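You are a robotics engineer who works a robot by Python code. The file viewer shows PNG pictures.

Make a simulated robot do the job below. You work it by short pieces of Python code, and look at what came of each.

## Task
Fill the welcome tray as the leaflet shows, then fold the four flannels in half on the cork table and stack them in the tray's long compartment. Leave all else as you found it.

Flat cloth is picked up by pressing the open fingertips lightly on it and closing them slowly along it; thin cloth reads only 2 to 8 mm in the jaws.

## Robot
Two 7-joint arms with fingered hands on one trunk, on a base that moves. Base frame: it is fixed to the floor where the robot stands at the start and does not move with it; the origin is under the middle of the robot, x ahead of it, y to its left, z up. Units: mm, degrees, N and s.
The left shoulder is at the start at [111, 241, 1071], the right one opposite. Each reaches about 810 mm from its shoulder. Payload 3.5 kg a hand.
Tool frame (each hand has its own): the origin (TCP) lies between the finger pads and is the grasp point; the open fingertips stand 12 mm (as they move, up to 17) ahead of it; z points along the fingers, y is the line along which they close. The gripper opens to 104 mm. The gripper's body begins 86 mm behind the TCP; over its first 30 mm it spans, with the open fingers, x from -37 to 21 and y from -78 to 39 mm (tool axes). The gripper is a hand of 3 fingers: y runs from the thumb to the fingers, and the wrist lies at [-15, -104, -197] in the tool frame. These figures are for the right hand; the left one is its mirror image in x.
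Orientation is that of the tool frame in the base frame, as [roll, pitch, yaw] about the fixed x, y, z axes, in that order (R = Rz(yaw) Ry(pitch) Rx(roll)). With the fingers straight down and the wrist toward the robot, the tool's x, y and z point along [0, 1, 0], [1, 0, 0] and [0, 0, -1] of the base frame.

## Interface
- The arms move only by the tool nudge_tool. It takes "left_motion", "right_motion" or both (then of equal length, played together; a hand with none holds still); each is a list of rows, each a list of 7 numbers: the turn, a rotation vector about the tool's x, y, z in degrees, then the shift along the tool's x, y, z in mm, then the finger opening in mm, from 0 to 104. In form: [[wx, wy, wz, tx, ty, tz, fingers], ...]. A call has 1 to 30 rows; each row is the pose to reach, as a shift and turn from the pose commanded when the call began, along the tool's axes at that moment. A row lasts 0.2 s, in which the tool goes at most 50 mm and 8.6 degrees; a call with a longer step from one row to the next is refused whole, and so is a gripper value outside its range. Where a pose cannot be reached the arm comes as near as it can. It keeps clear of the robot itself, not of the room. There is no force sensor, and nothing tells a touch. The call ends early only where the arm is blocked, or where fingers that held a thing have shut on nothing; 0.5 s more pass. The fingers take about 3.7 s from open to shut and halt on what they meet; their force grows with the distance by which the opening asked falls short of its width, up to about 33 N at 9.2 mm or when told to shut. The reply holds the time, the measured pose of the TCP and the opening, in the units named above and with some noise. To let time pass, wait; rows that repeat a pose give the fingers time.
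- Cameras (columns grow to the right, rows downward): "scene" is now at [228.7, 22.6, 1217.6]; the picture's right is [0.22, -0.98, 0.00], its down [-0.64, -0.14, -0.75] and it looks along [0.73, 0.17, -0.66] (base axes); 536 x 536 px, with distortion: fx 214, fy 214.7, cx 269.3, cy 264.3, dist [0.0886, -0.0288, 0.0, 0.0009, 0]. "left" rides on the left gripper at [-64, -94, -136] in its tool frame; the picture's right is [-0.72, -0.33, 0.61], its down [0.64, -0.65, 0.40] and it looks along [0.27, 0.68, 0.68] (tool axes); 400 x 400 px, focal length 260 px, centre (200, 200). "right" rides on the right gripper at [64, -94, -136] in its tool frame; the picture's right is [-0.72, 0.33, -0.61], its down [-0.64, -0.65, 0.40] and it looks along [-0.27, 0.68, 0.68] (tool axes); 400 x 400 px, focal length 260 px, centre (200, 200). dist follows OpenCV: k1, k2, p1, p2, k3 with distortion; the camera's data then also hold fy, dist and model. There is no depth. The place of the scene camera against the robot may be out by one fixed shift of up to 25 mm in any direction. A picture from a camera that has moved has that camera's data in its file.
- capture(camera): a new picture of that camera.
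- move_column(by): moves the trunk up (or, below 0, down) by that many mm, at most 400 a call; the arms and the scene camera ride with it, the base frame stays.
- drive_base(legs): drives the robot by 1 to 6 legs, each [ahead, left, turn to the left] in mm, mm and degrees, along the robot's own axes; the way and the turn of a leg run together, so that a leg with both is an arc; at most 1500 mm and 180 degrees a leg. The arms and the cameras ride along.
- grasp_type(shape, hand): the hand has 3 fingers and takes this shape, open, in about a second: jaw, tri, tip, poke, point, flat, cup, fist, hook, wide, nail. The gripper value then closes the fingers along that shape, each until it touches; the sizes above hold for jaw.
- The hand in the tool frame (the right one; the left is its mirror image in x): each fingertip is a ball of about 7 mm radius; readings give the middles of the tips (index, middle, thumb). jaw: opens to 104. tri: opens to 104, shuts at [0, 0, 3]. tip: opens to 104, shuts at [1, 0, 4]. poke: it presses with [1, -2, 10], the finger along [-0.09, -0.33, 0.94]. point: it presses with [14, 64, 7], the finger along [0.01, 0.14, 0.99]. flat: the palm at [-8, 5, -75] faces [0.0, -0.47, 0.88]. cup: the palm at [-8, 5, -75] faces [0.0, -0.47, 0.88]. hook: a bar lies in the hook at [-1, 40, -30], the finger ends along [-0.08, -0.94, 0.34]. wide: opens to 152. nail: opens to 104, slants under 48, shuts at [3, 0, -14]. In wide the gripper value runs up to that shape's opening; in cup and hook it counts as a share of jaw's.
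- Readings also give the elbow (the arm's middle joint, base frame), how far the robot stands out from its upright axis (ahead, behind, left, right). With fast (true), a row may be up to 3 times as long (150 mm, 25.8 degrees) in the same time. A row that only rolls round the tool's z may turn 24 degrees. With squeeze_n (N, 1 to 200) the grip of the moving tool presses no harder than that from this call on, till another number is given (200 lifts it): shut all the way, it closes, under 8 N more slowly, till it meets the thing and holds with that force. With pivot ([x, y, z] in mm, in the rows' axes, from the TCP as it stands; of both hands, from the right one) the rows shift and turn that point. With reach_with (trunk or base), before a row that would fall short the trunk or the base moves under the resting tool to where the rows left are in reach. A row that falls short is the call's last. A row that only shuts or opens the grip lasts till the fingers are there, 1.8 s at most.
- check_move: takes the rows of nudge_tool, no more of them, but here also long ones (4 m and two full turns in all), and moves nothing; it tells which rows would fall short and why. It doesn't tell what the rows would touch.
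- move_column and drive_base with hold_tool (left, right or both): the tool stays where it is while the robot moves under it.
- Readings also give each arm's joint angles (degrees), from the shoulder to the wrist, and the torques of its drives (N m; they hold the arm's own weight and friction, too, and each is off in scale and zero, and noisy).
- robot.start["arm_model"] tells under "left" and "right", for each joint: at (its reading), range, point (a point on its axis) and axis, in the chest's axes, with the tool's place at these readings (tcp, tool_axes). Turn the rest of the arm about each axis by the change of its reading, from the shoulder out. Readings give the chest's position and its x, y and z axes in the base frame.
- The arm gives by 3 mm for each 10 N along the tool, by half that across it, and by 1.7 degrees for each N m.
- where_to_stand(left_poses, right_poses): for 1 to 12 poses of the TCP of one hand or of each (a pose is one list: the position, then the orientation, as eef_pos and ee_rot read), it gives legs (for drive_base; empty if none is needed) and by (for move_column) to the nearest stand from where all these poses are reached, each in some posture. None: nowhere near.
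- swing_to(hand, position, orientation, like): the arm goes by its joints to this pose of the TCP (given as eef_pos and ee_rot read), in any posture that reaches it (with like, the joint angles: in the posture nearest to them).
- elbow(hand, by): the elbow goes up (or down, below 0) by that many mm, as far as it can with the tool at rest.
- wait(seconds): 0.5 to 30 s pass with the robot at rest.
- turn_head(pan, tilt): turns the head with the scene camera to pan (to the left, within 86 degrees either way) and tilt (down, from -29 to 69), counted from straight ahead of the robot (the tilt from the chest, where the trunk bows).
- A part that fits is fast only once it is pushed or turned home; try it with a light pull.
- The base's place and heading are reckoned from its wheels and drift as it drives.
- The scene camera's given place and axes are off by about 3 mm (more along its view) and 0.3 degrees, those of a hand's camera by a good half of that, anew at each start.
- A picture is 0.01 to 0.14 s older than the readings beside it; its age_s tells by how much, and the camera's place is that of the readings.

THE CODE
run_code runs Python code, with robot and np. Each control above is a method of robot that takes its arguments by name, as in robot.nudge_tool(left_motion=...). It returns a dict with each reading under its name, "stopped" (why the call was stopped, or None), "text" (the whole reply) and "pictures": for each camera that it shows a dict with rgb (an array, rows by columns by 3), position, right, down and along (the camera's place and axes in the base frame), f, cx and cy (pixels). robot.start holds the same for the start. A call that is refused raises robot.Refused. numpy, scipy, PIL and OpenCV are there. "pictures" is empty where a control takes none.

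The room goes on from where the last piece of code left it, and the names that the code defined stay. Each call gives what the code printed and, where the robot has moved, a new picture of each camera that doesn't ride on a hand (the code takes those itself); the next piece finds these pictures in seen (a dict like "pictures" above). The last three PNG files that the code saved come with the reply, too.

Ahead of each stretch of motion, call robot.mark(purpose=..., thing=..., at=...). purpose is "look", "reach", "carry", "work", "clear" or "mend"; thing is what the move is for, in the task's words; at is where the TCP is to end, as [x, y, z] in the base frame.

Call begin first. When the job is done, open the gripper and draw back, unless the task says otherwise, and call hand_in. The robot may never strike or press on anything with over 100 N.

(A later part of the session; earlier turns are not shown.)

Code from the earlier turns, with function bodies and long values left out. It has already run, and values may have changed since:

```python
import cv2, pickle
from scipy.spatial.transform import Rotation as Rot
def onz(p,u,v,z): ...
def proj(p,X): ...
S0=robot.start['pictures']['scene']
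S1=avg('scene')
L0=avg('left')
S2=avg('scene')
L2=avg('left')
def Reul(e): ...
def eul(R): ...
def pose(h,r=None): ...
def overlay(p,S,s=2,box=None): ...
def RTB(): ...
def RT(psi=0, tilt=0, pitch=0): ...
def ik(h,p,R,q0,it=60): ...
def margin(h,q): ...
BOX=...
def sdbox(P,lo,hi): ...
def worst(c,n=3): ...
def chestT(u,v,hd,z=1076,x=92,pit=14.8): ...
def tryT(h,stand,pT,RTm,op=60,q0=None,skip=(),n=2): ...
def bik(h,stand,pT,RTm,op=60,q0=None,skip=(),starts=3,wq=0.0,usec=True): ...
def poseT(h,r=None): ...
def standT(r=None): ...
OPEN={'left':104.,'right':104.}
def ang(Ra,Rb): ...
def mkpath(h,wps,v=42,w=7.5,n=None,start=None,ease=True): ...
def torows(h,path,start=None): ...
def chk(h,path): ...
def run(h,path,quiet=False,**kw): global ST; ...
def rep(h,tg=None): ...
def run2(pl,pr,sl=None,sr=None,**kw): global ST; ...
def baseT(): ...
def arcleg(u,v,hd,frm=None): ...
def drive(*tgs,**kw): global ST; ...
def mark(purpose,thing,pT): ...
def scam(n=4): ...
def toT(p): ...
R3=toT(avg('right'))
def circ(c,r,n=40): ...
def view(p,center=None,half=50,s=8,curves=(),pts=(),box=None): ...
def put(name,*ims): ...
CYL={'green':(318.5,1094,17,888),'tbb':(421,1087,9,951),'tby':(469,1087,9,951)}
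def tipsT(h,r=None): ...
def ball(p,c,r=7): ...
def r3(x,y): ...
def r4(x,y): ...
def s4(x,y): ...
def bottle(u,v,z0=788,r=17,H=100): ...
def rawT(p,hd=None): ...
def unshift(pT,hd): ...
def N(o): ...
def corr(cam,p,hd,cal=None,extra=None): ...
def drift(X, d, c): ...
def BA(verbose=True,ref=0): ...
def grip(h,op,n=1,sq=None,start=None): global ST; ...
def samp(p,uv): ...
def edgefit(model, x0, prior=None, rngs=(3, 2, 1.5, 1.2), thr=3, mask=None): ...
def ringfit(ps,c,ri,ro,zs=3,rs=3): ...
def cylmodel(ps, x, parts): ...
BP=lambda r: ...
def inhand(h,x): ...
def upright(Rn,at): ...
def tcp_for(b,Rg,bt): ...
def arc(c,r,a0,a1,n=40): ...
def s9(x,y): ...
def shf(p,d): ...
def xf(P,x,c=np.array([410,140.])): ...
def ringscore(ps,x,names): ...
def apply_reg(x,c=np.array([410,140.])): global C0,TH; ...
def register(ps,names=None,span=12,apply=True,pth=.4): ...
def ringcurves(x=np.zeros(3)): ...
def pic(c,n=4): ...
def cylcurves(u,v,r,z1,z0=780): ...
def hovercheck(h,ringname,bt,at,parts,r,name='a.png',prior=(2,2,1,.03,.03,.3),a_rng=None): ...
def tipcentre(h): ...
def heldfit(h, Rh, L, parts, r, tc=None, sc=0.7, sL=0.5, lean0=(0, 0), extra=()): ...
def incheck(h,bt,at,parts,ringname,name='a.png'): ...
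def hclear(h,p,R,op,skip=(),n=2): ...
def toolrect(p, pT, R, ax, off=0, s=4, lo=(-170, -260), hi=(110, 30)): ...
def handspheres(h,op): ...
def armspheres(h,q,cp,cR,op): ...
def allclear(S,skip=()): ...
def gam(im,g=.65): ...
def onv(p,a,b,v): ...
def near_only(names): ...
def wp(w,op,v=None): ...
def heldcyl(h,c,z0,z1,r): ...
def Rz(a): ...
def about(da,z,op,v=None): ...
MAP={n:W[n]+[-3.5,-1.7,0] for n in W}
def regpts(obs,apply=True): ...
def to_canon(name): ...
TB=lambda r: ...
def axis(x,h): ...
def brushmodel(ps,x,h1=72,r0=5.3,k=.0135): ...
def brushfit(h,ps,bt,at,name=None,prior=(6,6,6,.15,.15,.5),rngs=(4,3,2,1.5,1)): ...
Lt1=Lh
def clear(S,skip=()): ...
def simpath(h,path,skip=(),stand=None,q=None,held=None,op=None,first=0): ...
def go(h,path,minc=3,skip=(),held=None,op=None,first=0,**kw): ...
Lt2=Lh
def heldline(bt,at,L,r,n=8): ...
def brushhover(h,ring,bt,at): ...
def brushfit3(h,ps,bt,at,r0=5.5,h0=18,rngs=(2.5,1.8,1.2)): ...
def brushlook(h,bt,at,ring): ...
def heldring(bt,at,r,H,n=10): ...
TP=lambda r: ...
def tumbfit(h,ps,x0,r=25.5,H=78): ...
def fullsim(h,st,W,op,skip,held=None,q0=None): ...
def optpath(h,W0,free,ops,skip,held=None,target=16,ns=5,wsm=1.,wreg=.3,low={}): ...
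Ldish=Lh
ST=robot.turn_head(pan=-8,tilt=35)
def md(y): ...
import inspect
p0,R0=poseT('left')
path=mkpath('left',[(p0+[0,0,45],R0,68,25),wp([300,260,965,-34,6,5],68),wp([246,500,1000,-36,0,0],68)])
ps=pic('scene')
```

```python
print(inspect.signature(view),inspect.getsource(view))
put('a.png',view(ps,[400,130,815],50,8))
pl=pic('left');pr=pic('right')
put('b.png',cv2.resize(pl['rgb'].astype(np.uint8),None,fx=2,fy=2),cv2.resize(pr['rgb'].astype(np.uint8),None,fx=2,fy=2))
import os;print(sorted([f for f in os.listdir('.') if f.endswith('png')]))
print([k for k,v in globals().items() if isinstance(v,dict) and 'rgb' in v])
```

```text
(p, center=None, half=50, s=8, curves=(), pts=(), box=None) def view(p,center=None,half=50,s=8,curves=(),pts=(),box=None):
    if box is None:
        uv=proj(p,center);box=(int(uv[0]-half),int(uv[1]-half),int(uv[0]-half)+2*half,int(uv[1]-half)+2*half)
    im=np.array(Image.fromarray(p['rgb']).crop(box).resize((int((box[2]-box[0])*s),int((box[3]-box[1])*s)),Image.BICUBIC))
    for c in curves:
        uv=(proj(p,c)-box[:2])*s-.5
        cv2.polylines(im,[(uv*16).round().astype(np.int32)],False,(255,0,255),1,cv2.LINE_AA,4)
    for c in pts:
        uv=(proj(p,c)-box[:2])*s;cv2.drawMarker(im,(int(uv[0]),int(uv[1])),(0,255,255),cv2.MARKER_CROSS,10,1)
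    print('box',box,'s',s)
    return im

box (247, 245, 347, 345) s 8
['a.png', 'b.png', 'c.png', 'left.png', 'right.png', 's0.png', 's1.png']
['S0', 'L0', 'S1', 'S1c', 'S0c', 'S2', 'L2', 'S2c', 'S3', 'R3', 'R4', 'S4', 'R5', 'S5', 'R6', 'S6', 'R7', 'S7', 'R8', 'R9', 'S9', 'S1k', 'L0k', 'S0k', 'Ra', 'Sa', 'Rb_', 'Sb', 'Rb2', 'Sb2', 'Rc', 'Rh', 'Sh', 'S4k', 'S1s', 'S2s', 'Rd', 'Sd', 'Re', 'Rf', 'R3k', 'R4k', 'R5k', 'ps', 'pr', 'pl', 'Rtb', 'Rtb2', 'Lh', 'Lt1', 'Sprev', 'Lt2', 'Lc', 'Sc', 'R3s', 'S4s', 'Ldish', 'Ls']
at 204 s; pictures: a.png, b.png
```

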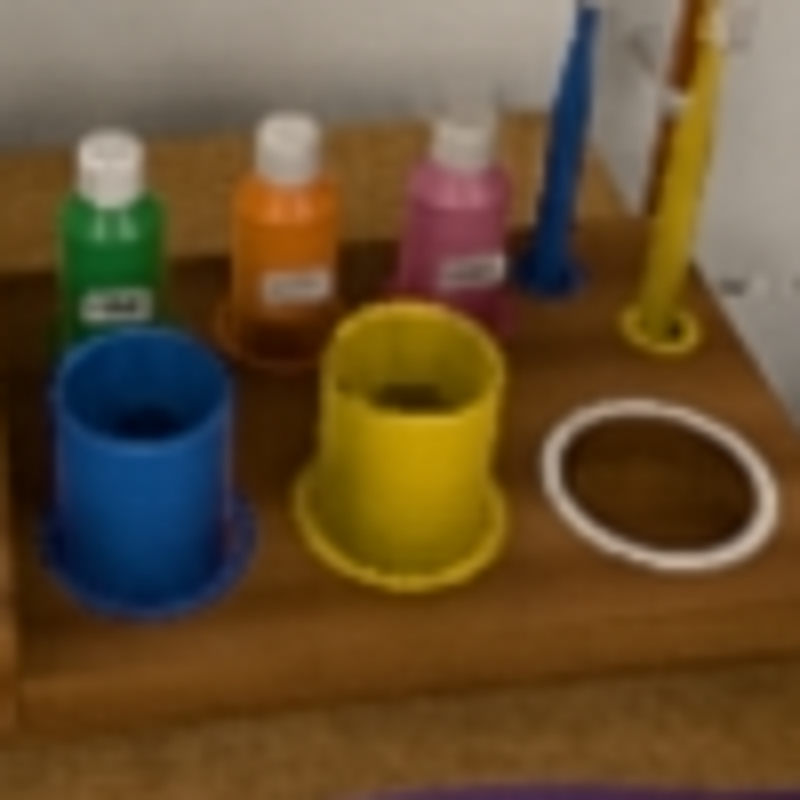

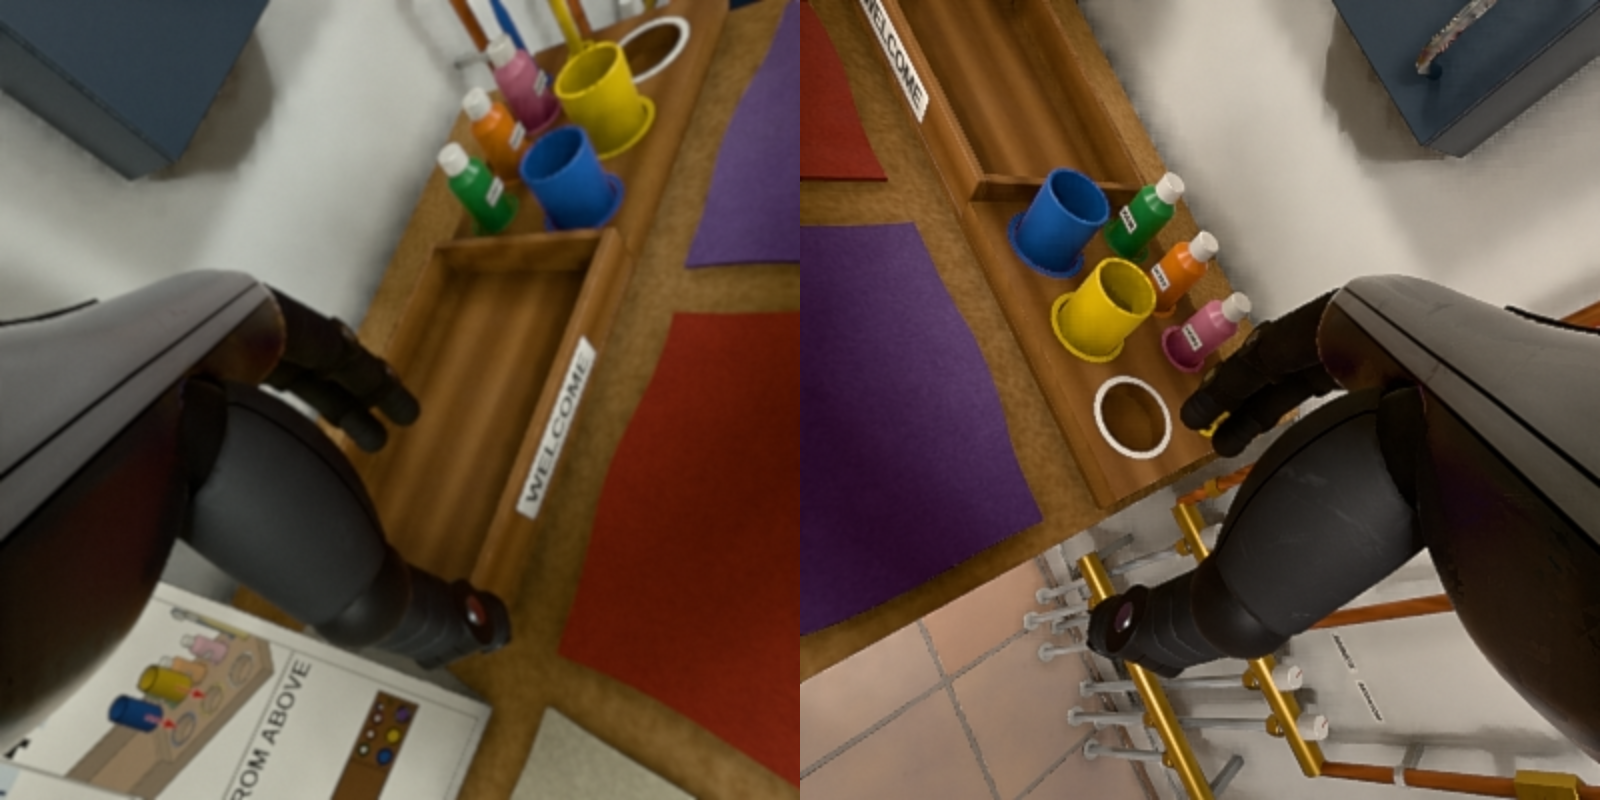

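```python
put('a.png',gam(view(pr,[360.9,56.7,805],35,10,curves=[circ([360.9,56.7,811],31.2),circ([360.9,56.7,811],36),circ([360.9,56.7,792],31.2)])),gam(view(pr,[360.9,56.7,805],35,10)))
put('b.png',gam(view(Ldish,[565.5,965,800],45,8,curves=[circ([565.5,965,817],28.5),circ([565.5,965,780],28.5)])),gam(view(Ldish,[565.5,965,800],45,8)))
put('c.png',*[cv2.resize(x['rgb'],(536,536)) for x in (S0,S1,S2)])
```

```text
box (130, 174, 200, 244) s 10
box (130, 174, 200, 244) s 10
box (266, 312, 356, 402) s 8
box (266, 312, 356, 402) s 8
at 204 s; pictures: a.png, b.png, c.png
```

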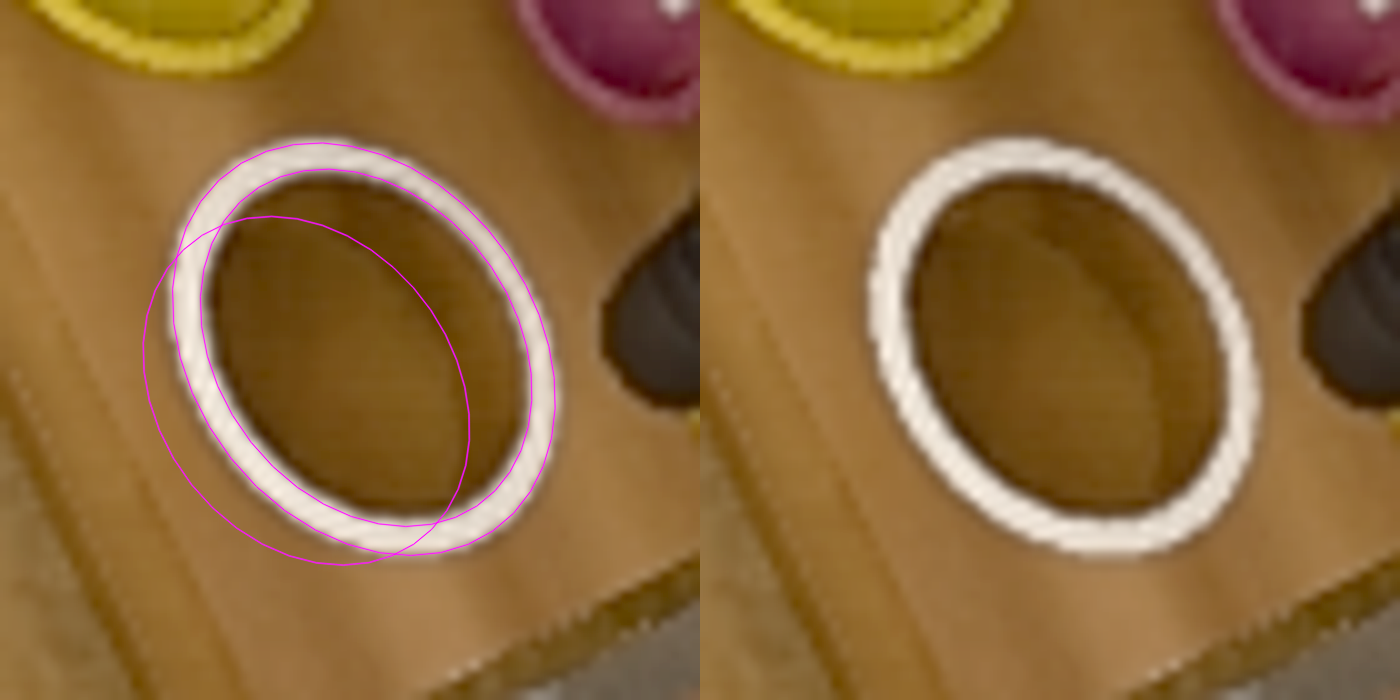

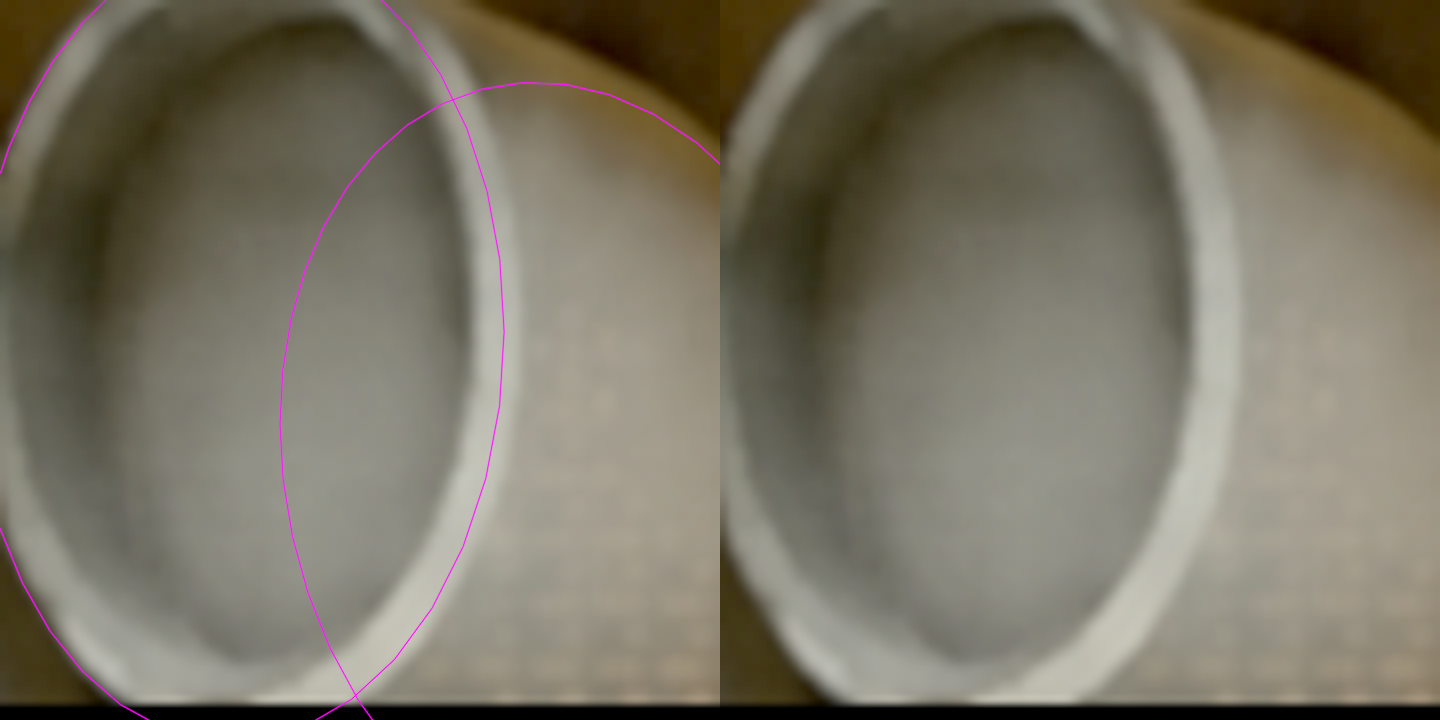

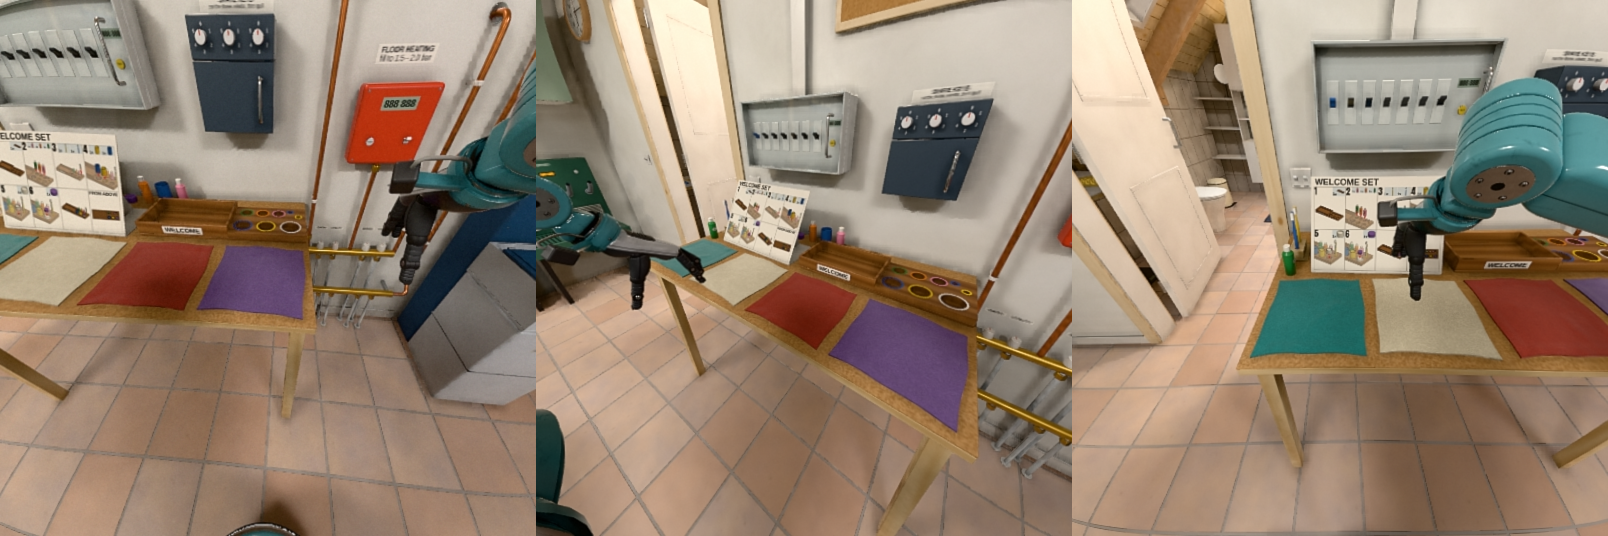

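```python
put('a.png',*[gam(view(pr,[360.9,56.7,805],35,7,curves=[circ([360.9,56.7,z],30.5)])) for z in (795,798,801)])
put('b.png',*[gam(cv2.resize(x['rgb'],None,fx=1.4,fy=1.4)) for x in (Ldish,Lt1,Lt2)])
put('c.png',*[gam(cv2.resize(x['rgb'],None,fx=1.4,fy=1.4)) for x in (L0,L2,R3)])
```

```text
box (130, 174, 200, 244) s 7
box (130, 174, 200, 244) s 7
box (130, 174, 200, 244) s 7
at 204 s; pictures: a.png, b.png, c.png
```

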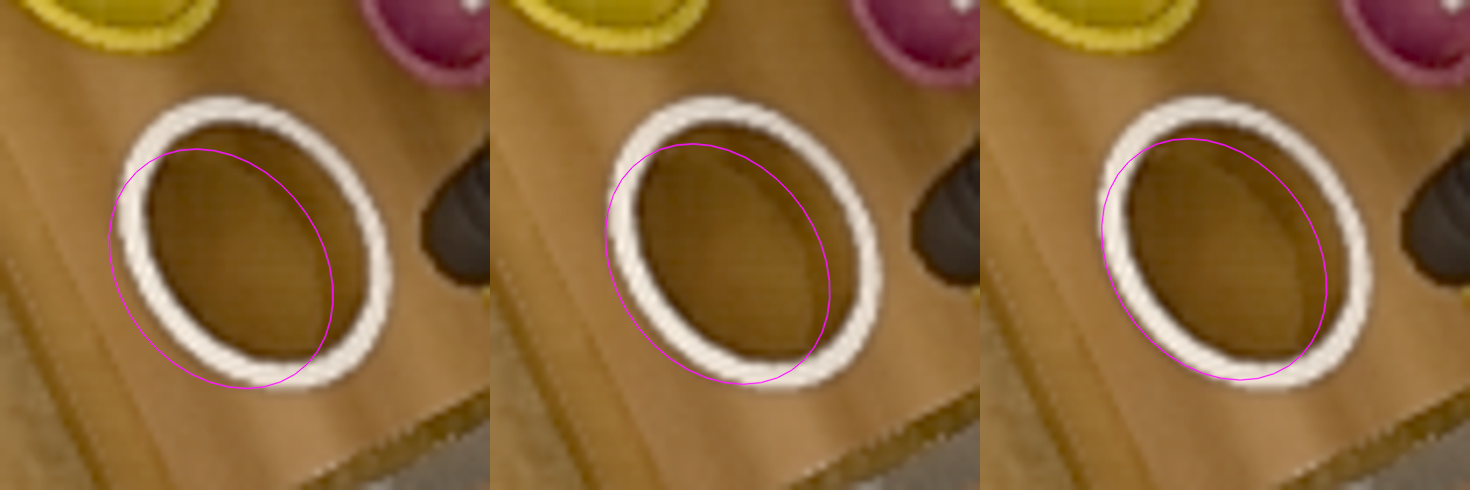

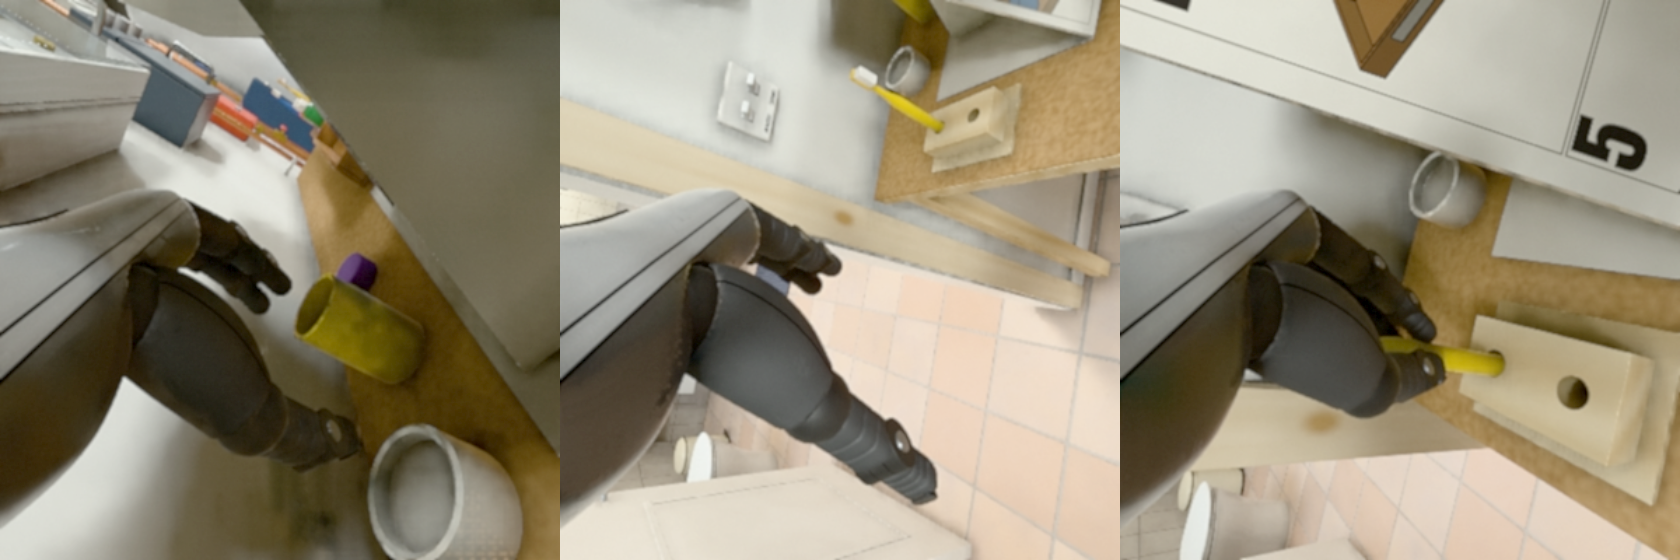

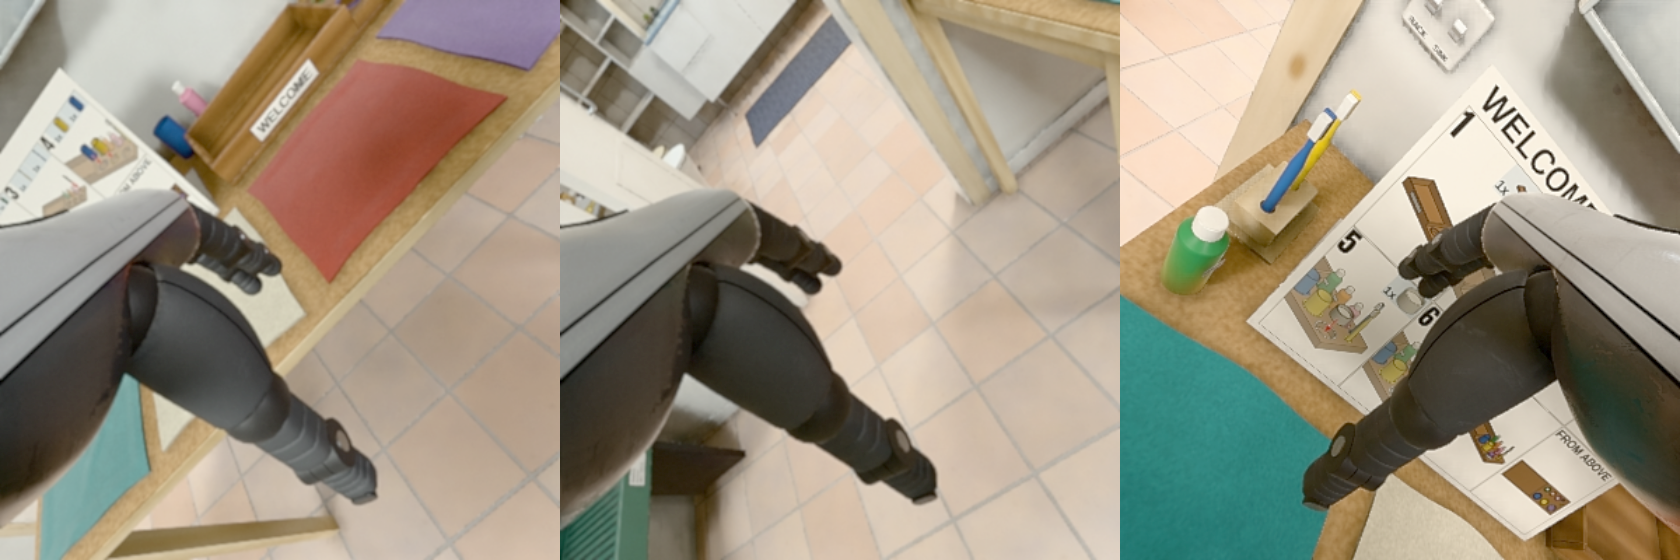

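```python
CYL['dish']=(565.5,965,28.5,817)
for psi in (-70,-78,-85,-92):
    for tilt in (6,10,14,18):
        R=RT(psi,tilt,0);p=np.array([565.5,965,808])-R@[2,0,3.7]
        print(psi,tilt,hclear('left',p,R,80,skip=('dish',),n=4))
```

```text
-70 6 [('leaflet', 9, 38), ('table', 19, 0), ('toggles', 27, 37), ('wall', 28, 13)]
-70 10 [('leaflet', 3, 38), ('table', 19, 0), ('wall', 31, 11), ('plate', 34, 18)]
-70 14 [('leaflet', -2, 38), ('table', 18, 0), ('wall', 32, 11), ('plate', 34, 18)]
-70 18 [('leaflet', -7, 37), ('table', 18, 0), ('wall', 33, 9), ('plate', 34, 18)]
-78 6 [('toggles', 13, 37), ('table', 19, 0), ('leaflet', 25, 38), ('wall', 35, 13)]
-78 10 [('table', 19, 0), ('leaflet', 19, 38), ('toggles', 27, 37), ('wall', 38, 13)]
-78 14 [('leaflet', 15, 38), ('table', 18, 0), ('wall', 38, 9), ('plate', 39, 18)]
-78 18 [('leaflet', 8, 37), ('table', 18, 0), ('wall', 38, 9), ('plate', 39, 18)]
-85 6 [('toggles', 1, 37), ('table', 19, 0), ('switch', 29, 37), ('wall', 39, 37)]
-85 10 [('toggles', 15, 37), ('table', 19, 0), ('leaflet', 35, 38), ('switch', 40, 35)]
-85 14 [('table', 18, 0), ('toggles', 28, 37), ('leaflet', 30, 37), ('wall', 44, 9)]
-85 18 [('table', 18, 0), ('leaflet', 21, 37), ('strut', 40, 27), ('toggles', 42, 37)]
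-92 6 [('toggles', -12, 37), ('switch', 16, 37), ('table', 19, 0), ('wall', 26, 37)]
-92 10 [('toggles', 2, 37), ('table', 19, 0), ('switch', 30, 37), ('wall', 40, 37)]
-92 14 [('toggles', 16, 37), ('table', 18, 0), ('plate', 41, 0), ('leaflet', 41, 37)]
-92 18 [('table', 18, 0), ('toggles', 29, 37), ('leaflet', 33, 37), ('strut', 38, 27)]
at 204 s; pictures: none, as the robot has not moved
```

```python
RD=RT(-82,11.5,0);pD=np.array([565.5,965,808])-RD@[2,0,3.7]
q0=np.array(ST['left_joint angles'])
for st in [(-245,1100,-20),(-245,1200,-30),(-245,1200,-45),(-200,1300,-40),(-120,1370,-50),(-12,1388,-52)]:
    print(st,bik('left',chestT(*st),pD,RD,80,skip=('dish',),starts=3))
print('place dish')
for psi in (-35,-50,-65,-80):
    R=RT(psi,11.5,0);p=np.array([360.9,56.7,824])-R@[2,0,3.7]
    print(psi,hclear('left',p,R,72,skip=('dish',),n=4))
    for st in [(-245,270,0),(-245,150,0),(-245,250,-20)]:
        print('   ',st,bik('left',chestT(*st),p,R,72,skip=('dish','trayblock'),starts=2))
```

```text
(-245, 1100, -20) (array([ 93.,   1., -26.,  11.,  55., -57., -70.]), 34.3, 9, [('leaflet', 19, 37), ('table', 22, 18)])
(-245, 1200, -30) (array([ 93.,   3.,  -7.,  11.,  34., -56., -65.]), 34.1, 9, [('table', 21, 18), ('leaflet', 24, 37)])
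(-245, 1200, -45) (array([ 85.,  34., -45.,  35.,  73., -61., -52.]), 0.0, 33, [('table', 19, 0), ('toggles', 25, 37)])
(-200, 1300, -40) (array([ 93.,   6., -22.,  12.,  44., -54., -54.]), 13.2, 10, [('table', 21, 18), ('leaflet', 26, 38)])
(-120, 1370, -50) (array([ 75.,  19., -27.,  54.,  39., -69., -27.]), 0.1, 42, [('table', 19, 0), ('toggles', 25, 37)])
(-12, 1388, -52) (array([ 66.,  22., -35.,  81.,  35., -77.,  -4.]), 0.1, 38, [('table', 19, 0), ('toggles', 25, 37)])
place dish
-35 [('trayblock', 4, 0), ('tby', 5, 13), ('table', 35, 0), ('yellow', 38, 18)]
    (-245, 270, 0) (array([ 97., -23., -90.,  47.,  51., -62.,  40.]), 16.6, 0, [('tby', 14, 13), ('yellow', 31, 18)])
    (-245, 150, 0) (array([ 93.,  -1., -83.,  75.,  44., -72.,  41.]), 0.0, 22, [('tby', 5, 13), ('table', 35, 0)])
    (-245, 250, -20) (array([ 83.,  10., -69.,  84.,  31., -87.,  44.]), 0.1, 28, [('tby', 5, 13), ('table', 35, 0)])
-50 [('trayblock', 4, 0), ('tby', 14, 13), ('yellow', 26, 19), ('table', 35, 0)]
    (-245, 270, 0) (array([ 98., -23., -90.,  43.,  61., -55.,  20.]), 4.3, 0, [('tby', 15, 13), ('yellow', 25, 18)])
    (-245, 150, 0) (array([ 87.,   1., -74.,  77.,  46., -69.,  19.]), 0.1, 24, [('tby', 14, 13), ('yellow', 26, 19)])
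    (-245, 250, -20) (array([ 89.,  17., -77.,  87.,  44., -74.,  36.]), 0.0, 40, [('tby', 14, 13), ('yellow', 26, 19)])
-65 [('trayblock', 4, 0), ('yellow', 14, 20), ('tby', 26, 10), ('table', 35, 0)]
    (-245, 270, 0) (array([ 98., -22., -89.,  39.,  74., -50.,  -4.]), 0.7, 1, [('yellow', 14, 20), ('tby', 27, 10)])
    (-245, 150, 0) (array([ 86.,   3., -72.,  75.,  56., -64.,  -1.]), 0.1, 26, [('yellow', 14, 20), ('tby', 26, 10)])
    (-245, 250, -20) (array([ 78.,  16., -61.,  86.,  43., -74.,  10.]), 0.0, 39, [('yellow', 14, 20), ('tby', 26, 10)])
-80 [('trayblock', 4, 0), ('yellow', 4, 20), ('table', 35, 0), ('tby', 37, 9)]
    (-245, 270, 0) (array([ 98., -23., -88.,  32.,  92., -49., -33.]), 1.2, 0, [('yellow', 4, 20), ('table', 35, 0)])
    (-245, 150, 0) (array([ 88.,   4., -73.,  69.,  72., -60., -23.]), 0.0, 27, [('yellow', 4, 20), ('table', 35, 0)])
    (-245, 250, -20) (array([ 78.,  17., -59.,  83.,  55., -70.,  -9.]), 0.0, 40, [('yellow', 4, 20), ('table', 35, 0)])
at 204 s; pictures: none, as the robot has not moved
```

```python
mark('reach','white dish',pD)
drive((-262,1330,0),(-12,1388,-52))
ps=pic('scene');pl=pic('left')
names=['holeB','holeY','tealTR','crTL']
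im=gam(cv2.resize(pl['rgb'],None,fx=3,fy=3,interpolation=cv2.INTER_CUBIC))
for n in names:
    uv=proj(pl,MAP[n])*3;print(n,MAP[n],uv);cv2.drawMarker(im,(int(uv[0]),int(uv[1])),(255,0,255),cv2.MARKER_CROSS,10,1)
put('a.png',im)
```

```text
t 212.3 stopped None baseT [ -21.9 1383.9  -54.1] L [ 454.7 1122.  1000. ] R [  21.2  855.3 1000.5]
holeB [ 415.7 1085.   815.4] [939.1 744. ]
holeY [ 462.6 1085.   815.4] [845.1 809.4]
tealTR [274.9 871.3 782.5] [933.9 317.8]
crTL [280.4 829.9 782.5] [884.3 296. ]
at 212 s; pictures: scene, a.png
```

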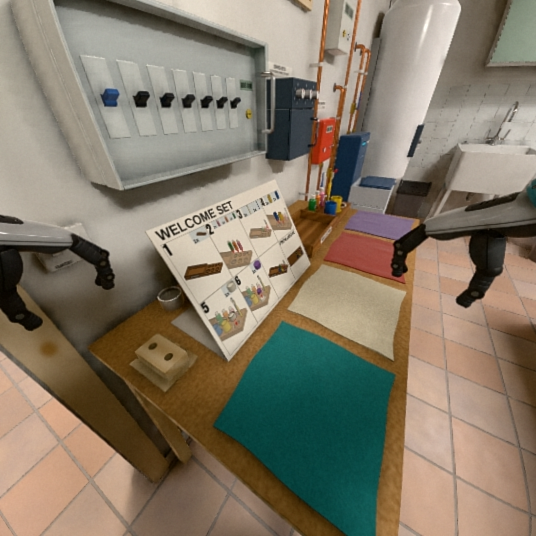

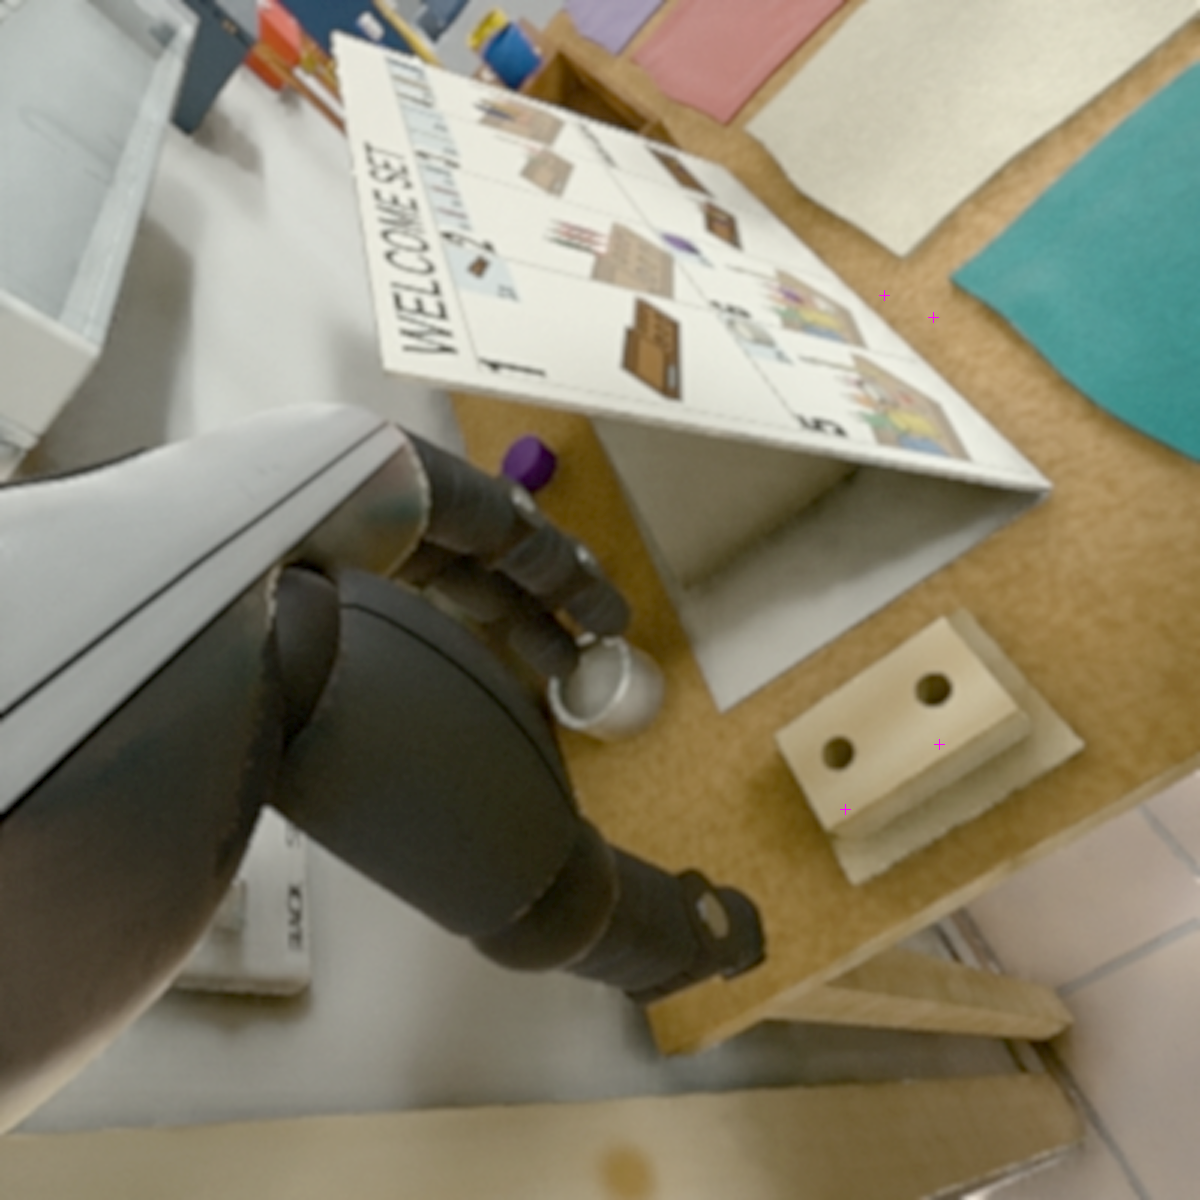

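```python
regpts([('holeB',pl,933/3,689/3),('holeY',pl,838/3,753/3),('tealTR',pl,951/3,277/3),('crTL',pl,903/3,257/3)])
print(baseT(),poseT('left')[0])
pl=pic('left');ps=pic('scene')
cv=[circ([565.5,965,817],28.5),circ([565.5,965,780],28.5)]
put('a.png',gam(view(pl,[565.5,965,800],35,10,curves=cv)),gam(view(ps,[565.5,965,800],25,14,curves=cv)))
put('b.png',gam(view(pl,[561.3,727.5,792],20,15,curves=[circ([561.3,727.5,804],21.7),circ([561.3,727.5,780],21.7)])),gam(view(ps,[340,930,830],60,7)))
```

```text
reg [-17.18 -17.49  -2.7 ] res [-0.12  0.06  0.41 -0.84  0.08  1.02  0.11  0.39 -1.35]
[ -24.8 1383.8  -51.4] [ 463.7 1144.6 1000. ]
box (166, 193, 236, 263) s 10
box (146, 272, 196, 322) s 14
box (156, 133, 196, 173) s 15
box (186, 253, 306, 373) s 7
at 212 s; pictures: a.png, b.png
```

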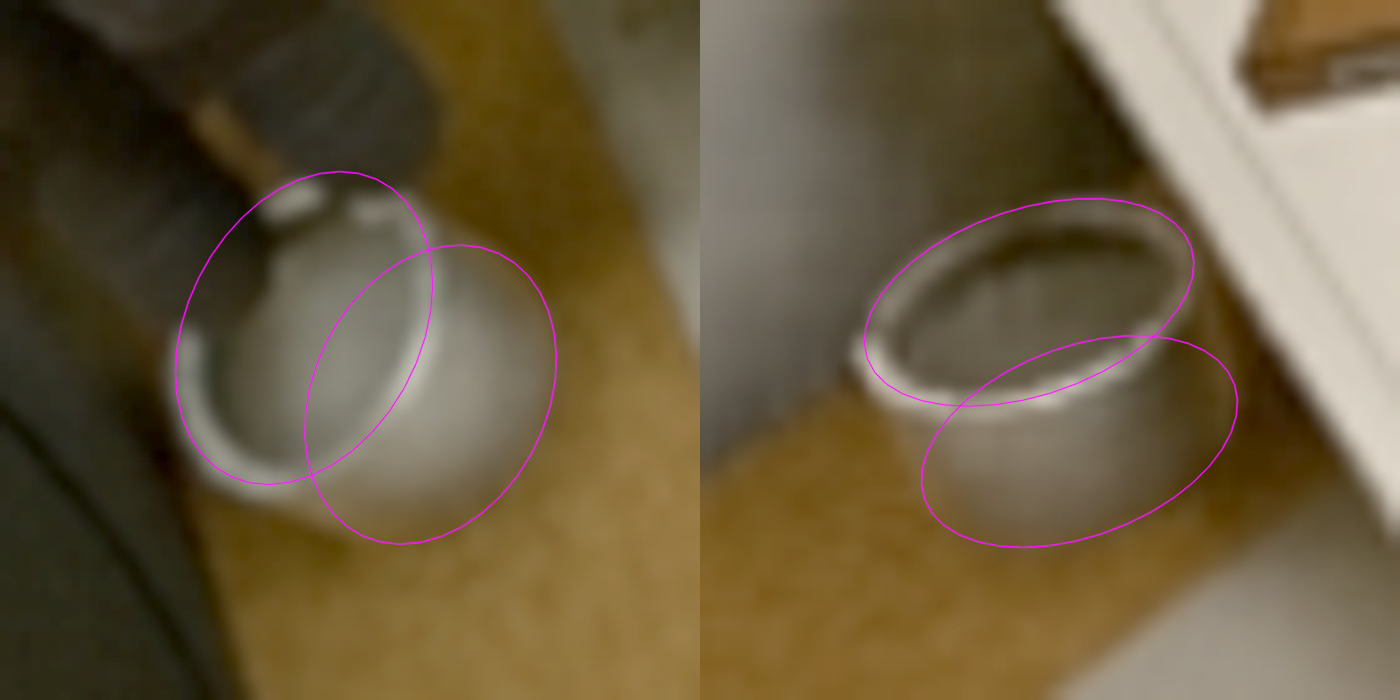

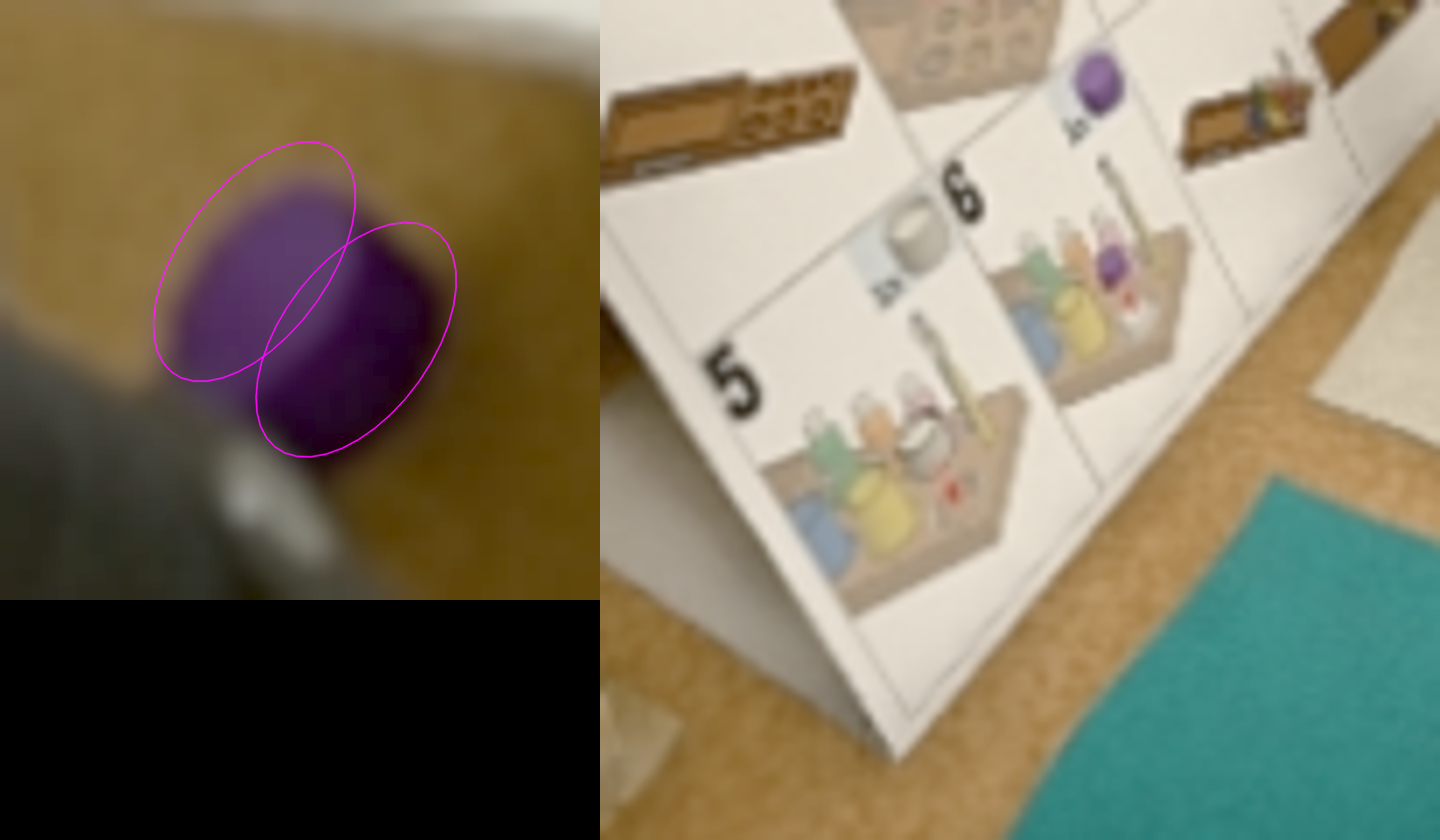

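```python
a=onz(pl,1052/3,488/3,780.5);print('leaflet BL',a)
lm=lambda z,v:np.array([309+(z-780)*(456-309)/265+.035*(v-600),v,z])
put('a.png',view(pl,box=(0,0,400,400),s=2,curves=[np.array([lm(780,1020),lm(1045,1020),lm(1045,593)])]),view(ps,box=(100,150,400,450),s=2.6,curves=[np.linspace(lm(780,1020),lm(1045,1020),20),np.linspace(lm(1045,1020),lm(1045,593),20)]))
p0,R0=poseT('left');print(Rot.from_matrix(R0@RT().T).as_euler('zyx',degrees=True))
pH=pD+[0,0,30]
W=optpath('left',[[*p0,-87.4,0,0],[505,1085,945,-85,7,3],[545,1005,875,-83,11,2],[*pH,-82,11.5,0]],[1,2],[68,76,80,80],('table',),target=25)
path=mkpath('left',[wp(w,o) for w,o in zip(W[1:],[76,80,80])],v=35)
simpath('left',path)
```

```text
leaflet BL [ 320.9 1018.6  780.5]
box (0, 0, 400, 400) s 2
box (100, 150, 400, 450) s 2.6
[-87.   -0.2   0. ]
[ 499.1 1084.6  949.8  -85.5    3.6    1. ] [('leaflet', 28, 7), ('toggles', 66, 31), ('fuse', 73, 31)]
[ 531.9 1024.   898.   -83.7    7.5    1.2] [('leaflet', 25, 27), ('toggles', 58, 31), ('fuse', 73, 31)]
[562.8 964.6 841.2 -82.   11.5   0. ] [('leaflet', 17, 38), ('dish', 20, 0), ('toggles', 27, 37)]
 sim left rows 9 ikerr 0.0 margin 25 q [ 94.  36. -79.  80.  62. -59.  13.] [('leaflet', 17, (8, 38)), ('dish', 20, (8, 0)), ('toggles', 25, (7, 35)), ('fuse', 40, (8, 37))]
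at 212 s; pictures: a.png
```

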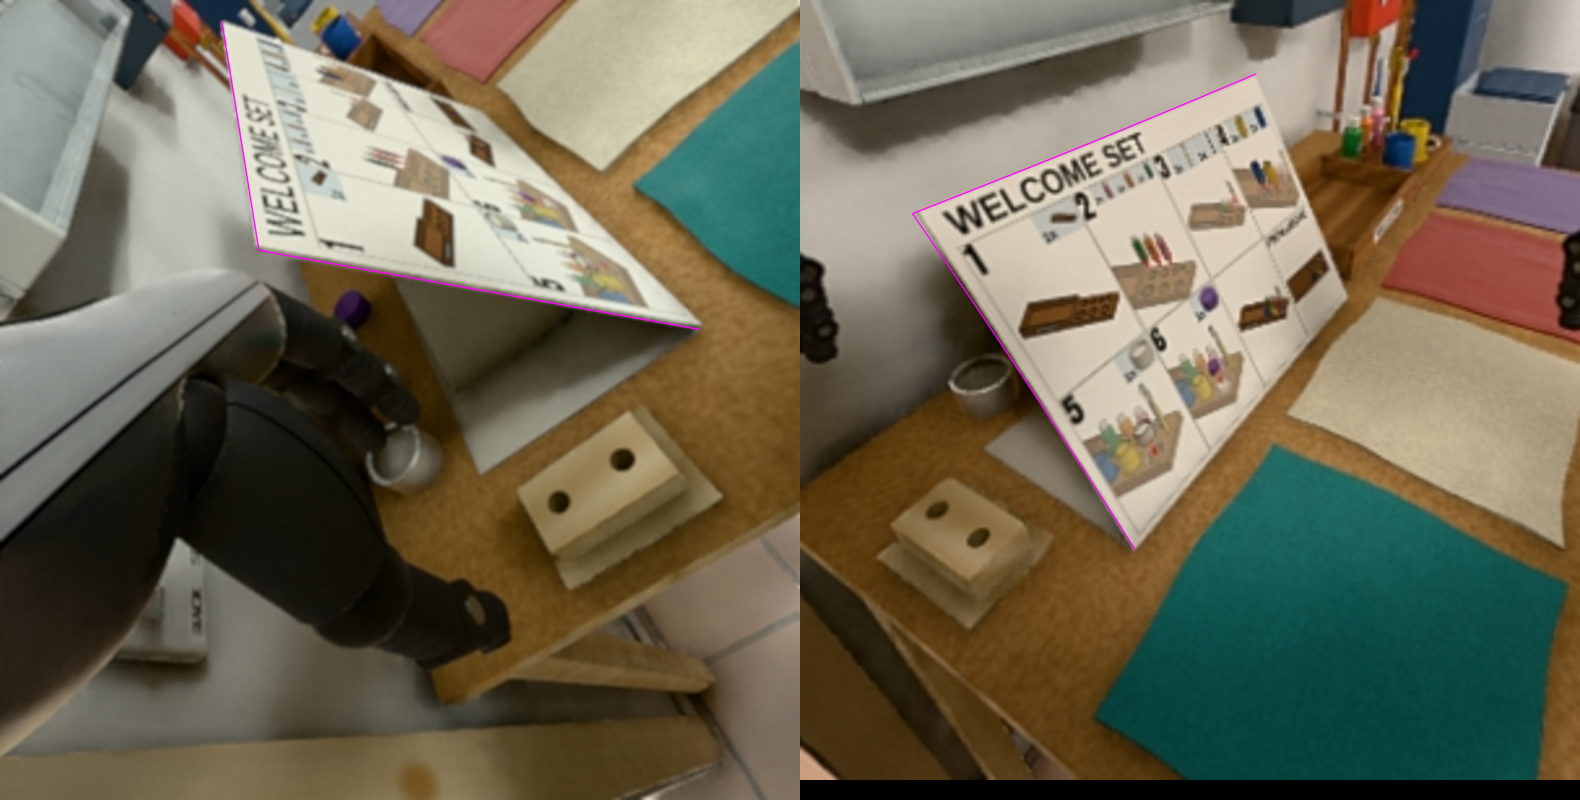

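```python
RD=RT(-84,12,0);pD=np.array([565,966,808])-RD@[2,0,3.7];pH=pD+[0,2,24]
path=mkpath('left',[wp([500,1088,948,-86,4,1],76),wp([535,1026,895,-85,8,1],80),(pH,RD,80,28)],v=38)
mark('reach','white dish',pD)
go('left',path,minc=12)
pl=pic('left');ps=pic('scene')
cv=[circ([565.5,965,817],28.5),circ([565.5,965,780],28.5)]
put('a.png',gam(view(pl,box=(0,0,400,400),s=2,curves=cv)),gam(view(pl,[565.5,965,800],67,6)))
put('b.png',gam(view(ps,[565.5,965,830],50,8,curves=cv)))
```

```text
sim left rows 10 ikerr 0.0 margin 24 q [ 93.  37. -79.  80.  62. -58.  10.] [('dish', 13, (9, 0)), ('toggles', 21, (7, 35)), ('leaflet', 25, (9, 38)), ('table', 42, (9, 0))]
t 214.6 left stopped None T [562.3 967.4 834. ] open 81.0 q [92.8, 36.7, -78.8, 80.2, 62.0, -57.7, 10.4] chest [  33.4 1311.1 1076.9] ('err', array([ 0. , -0.3, -1.2]), np.float64(0.14))
box (0, 0, 400, 400) s 2
box (172, 189, 306, 323) s 6
box (118, 239, 218, 339) s 8
at 215 s; pictures: scene, a.png, b.png
```

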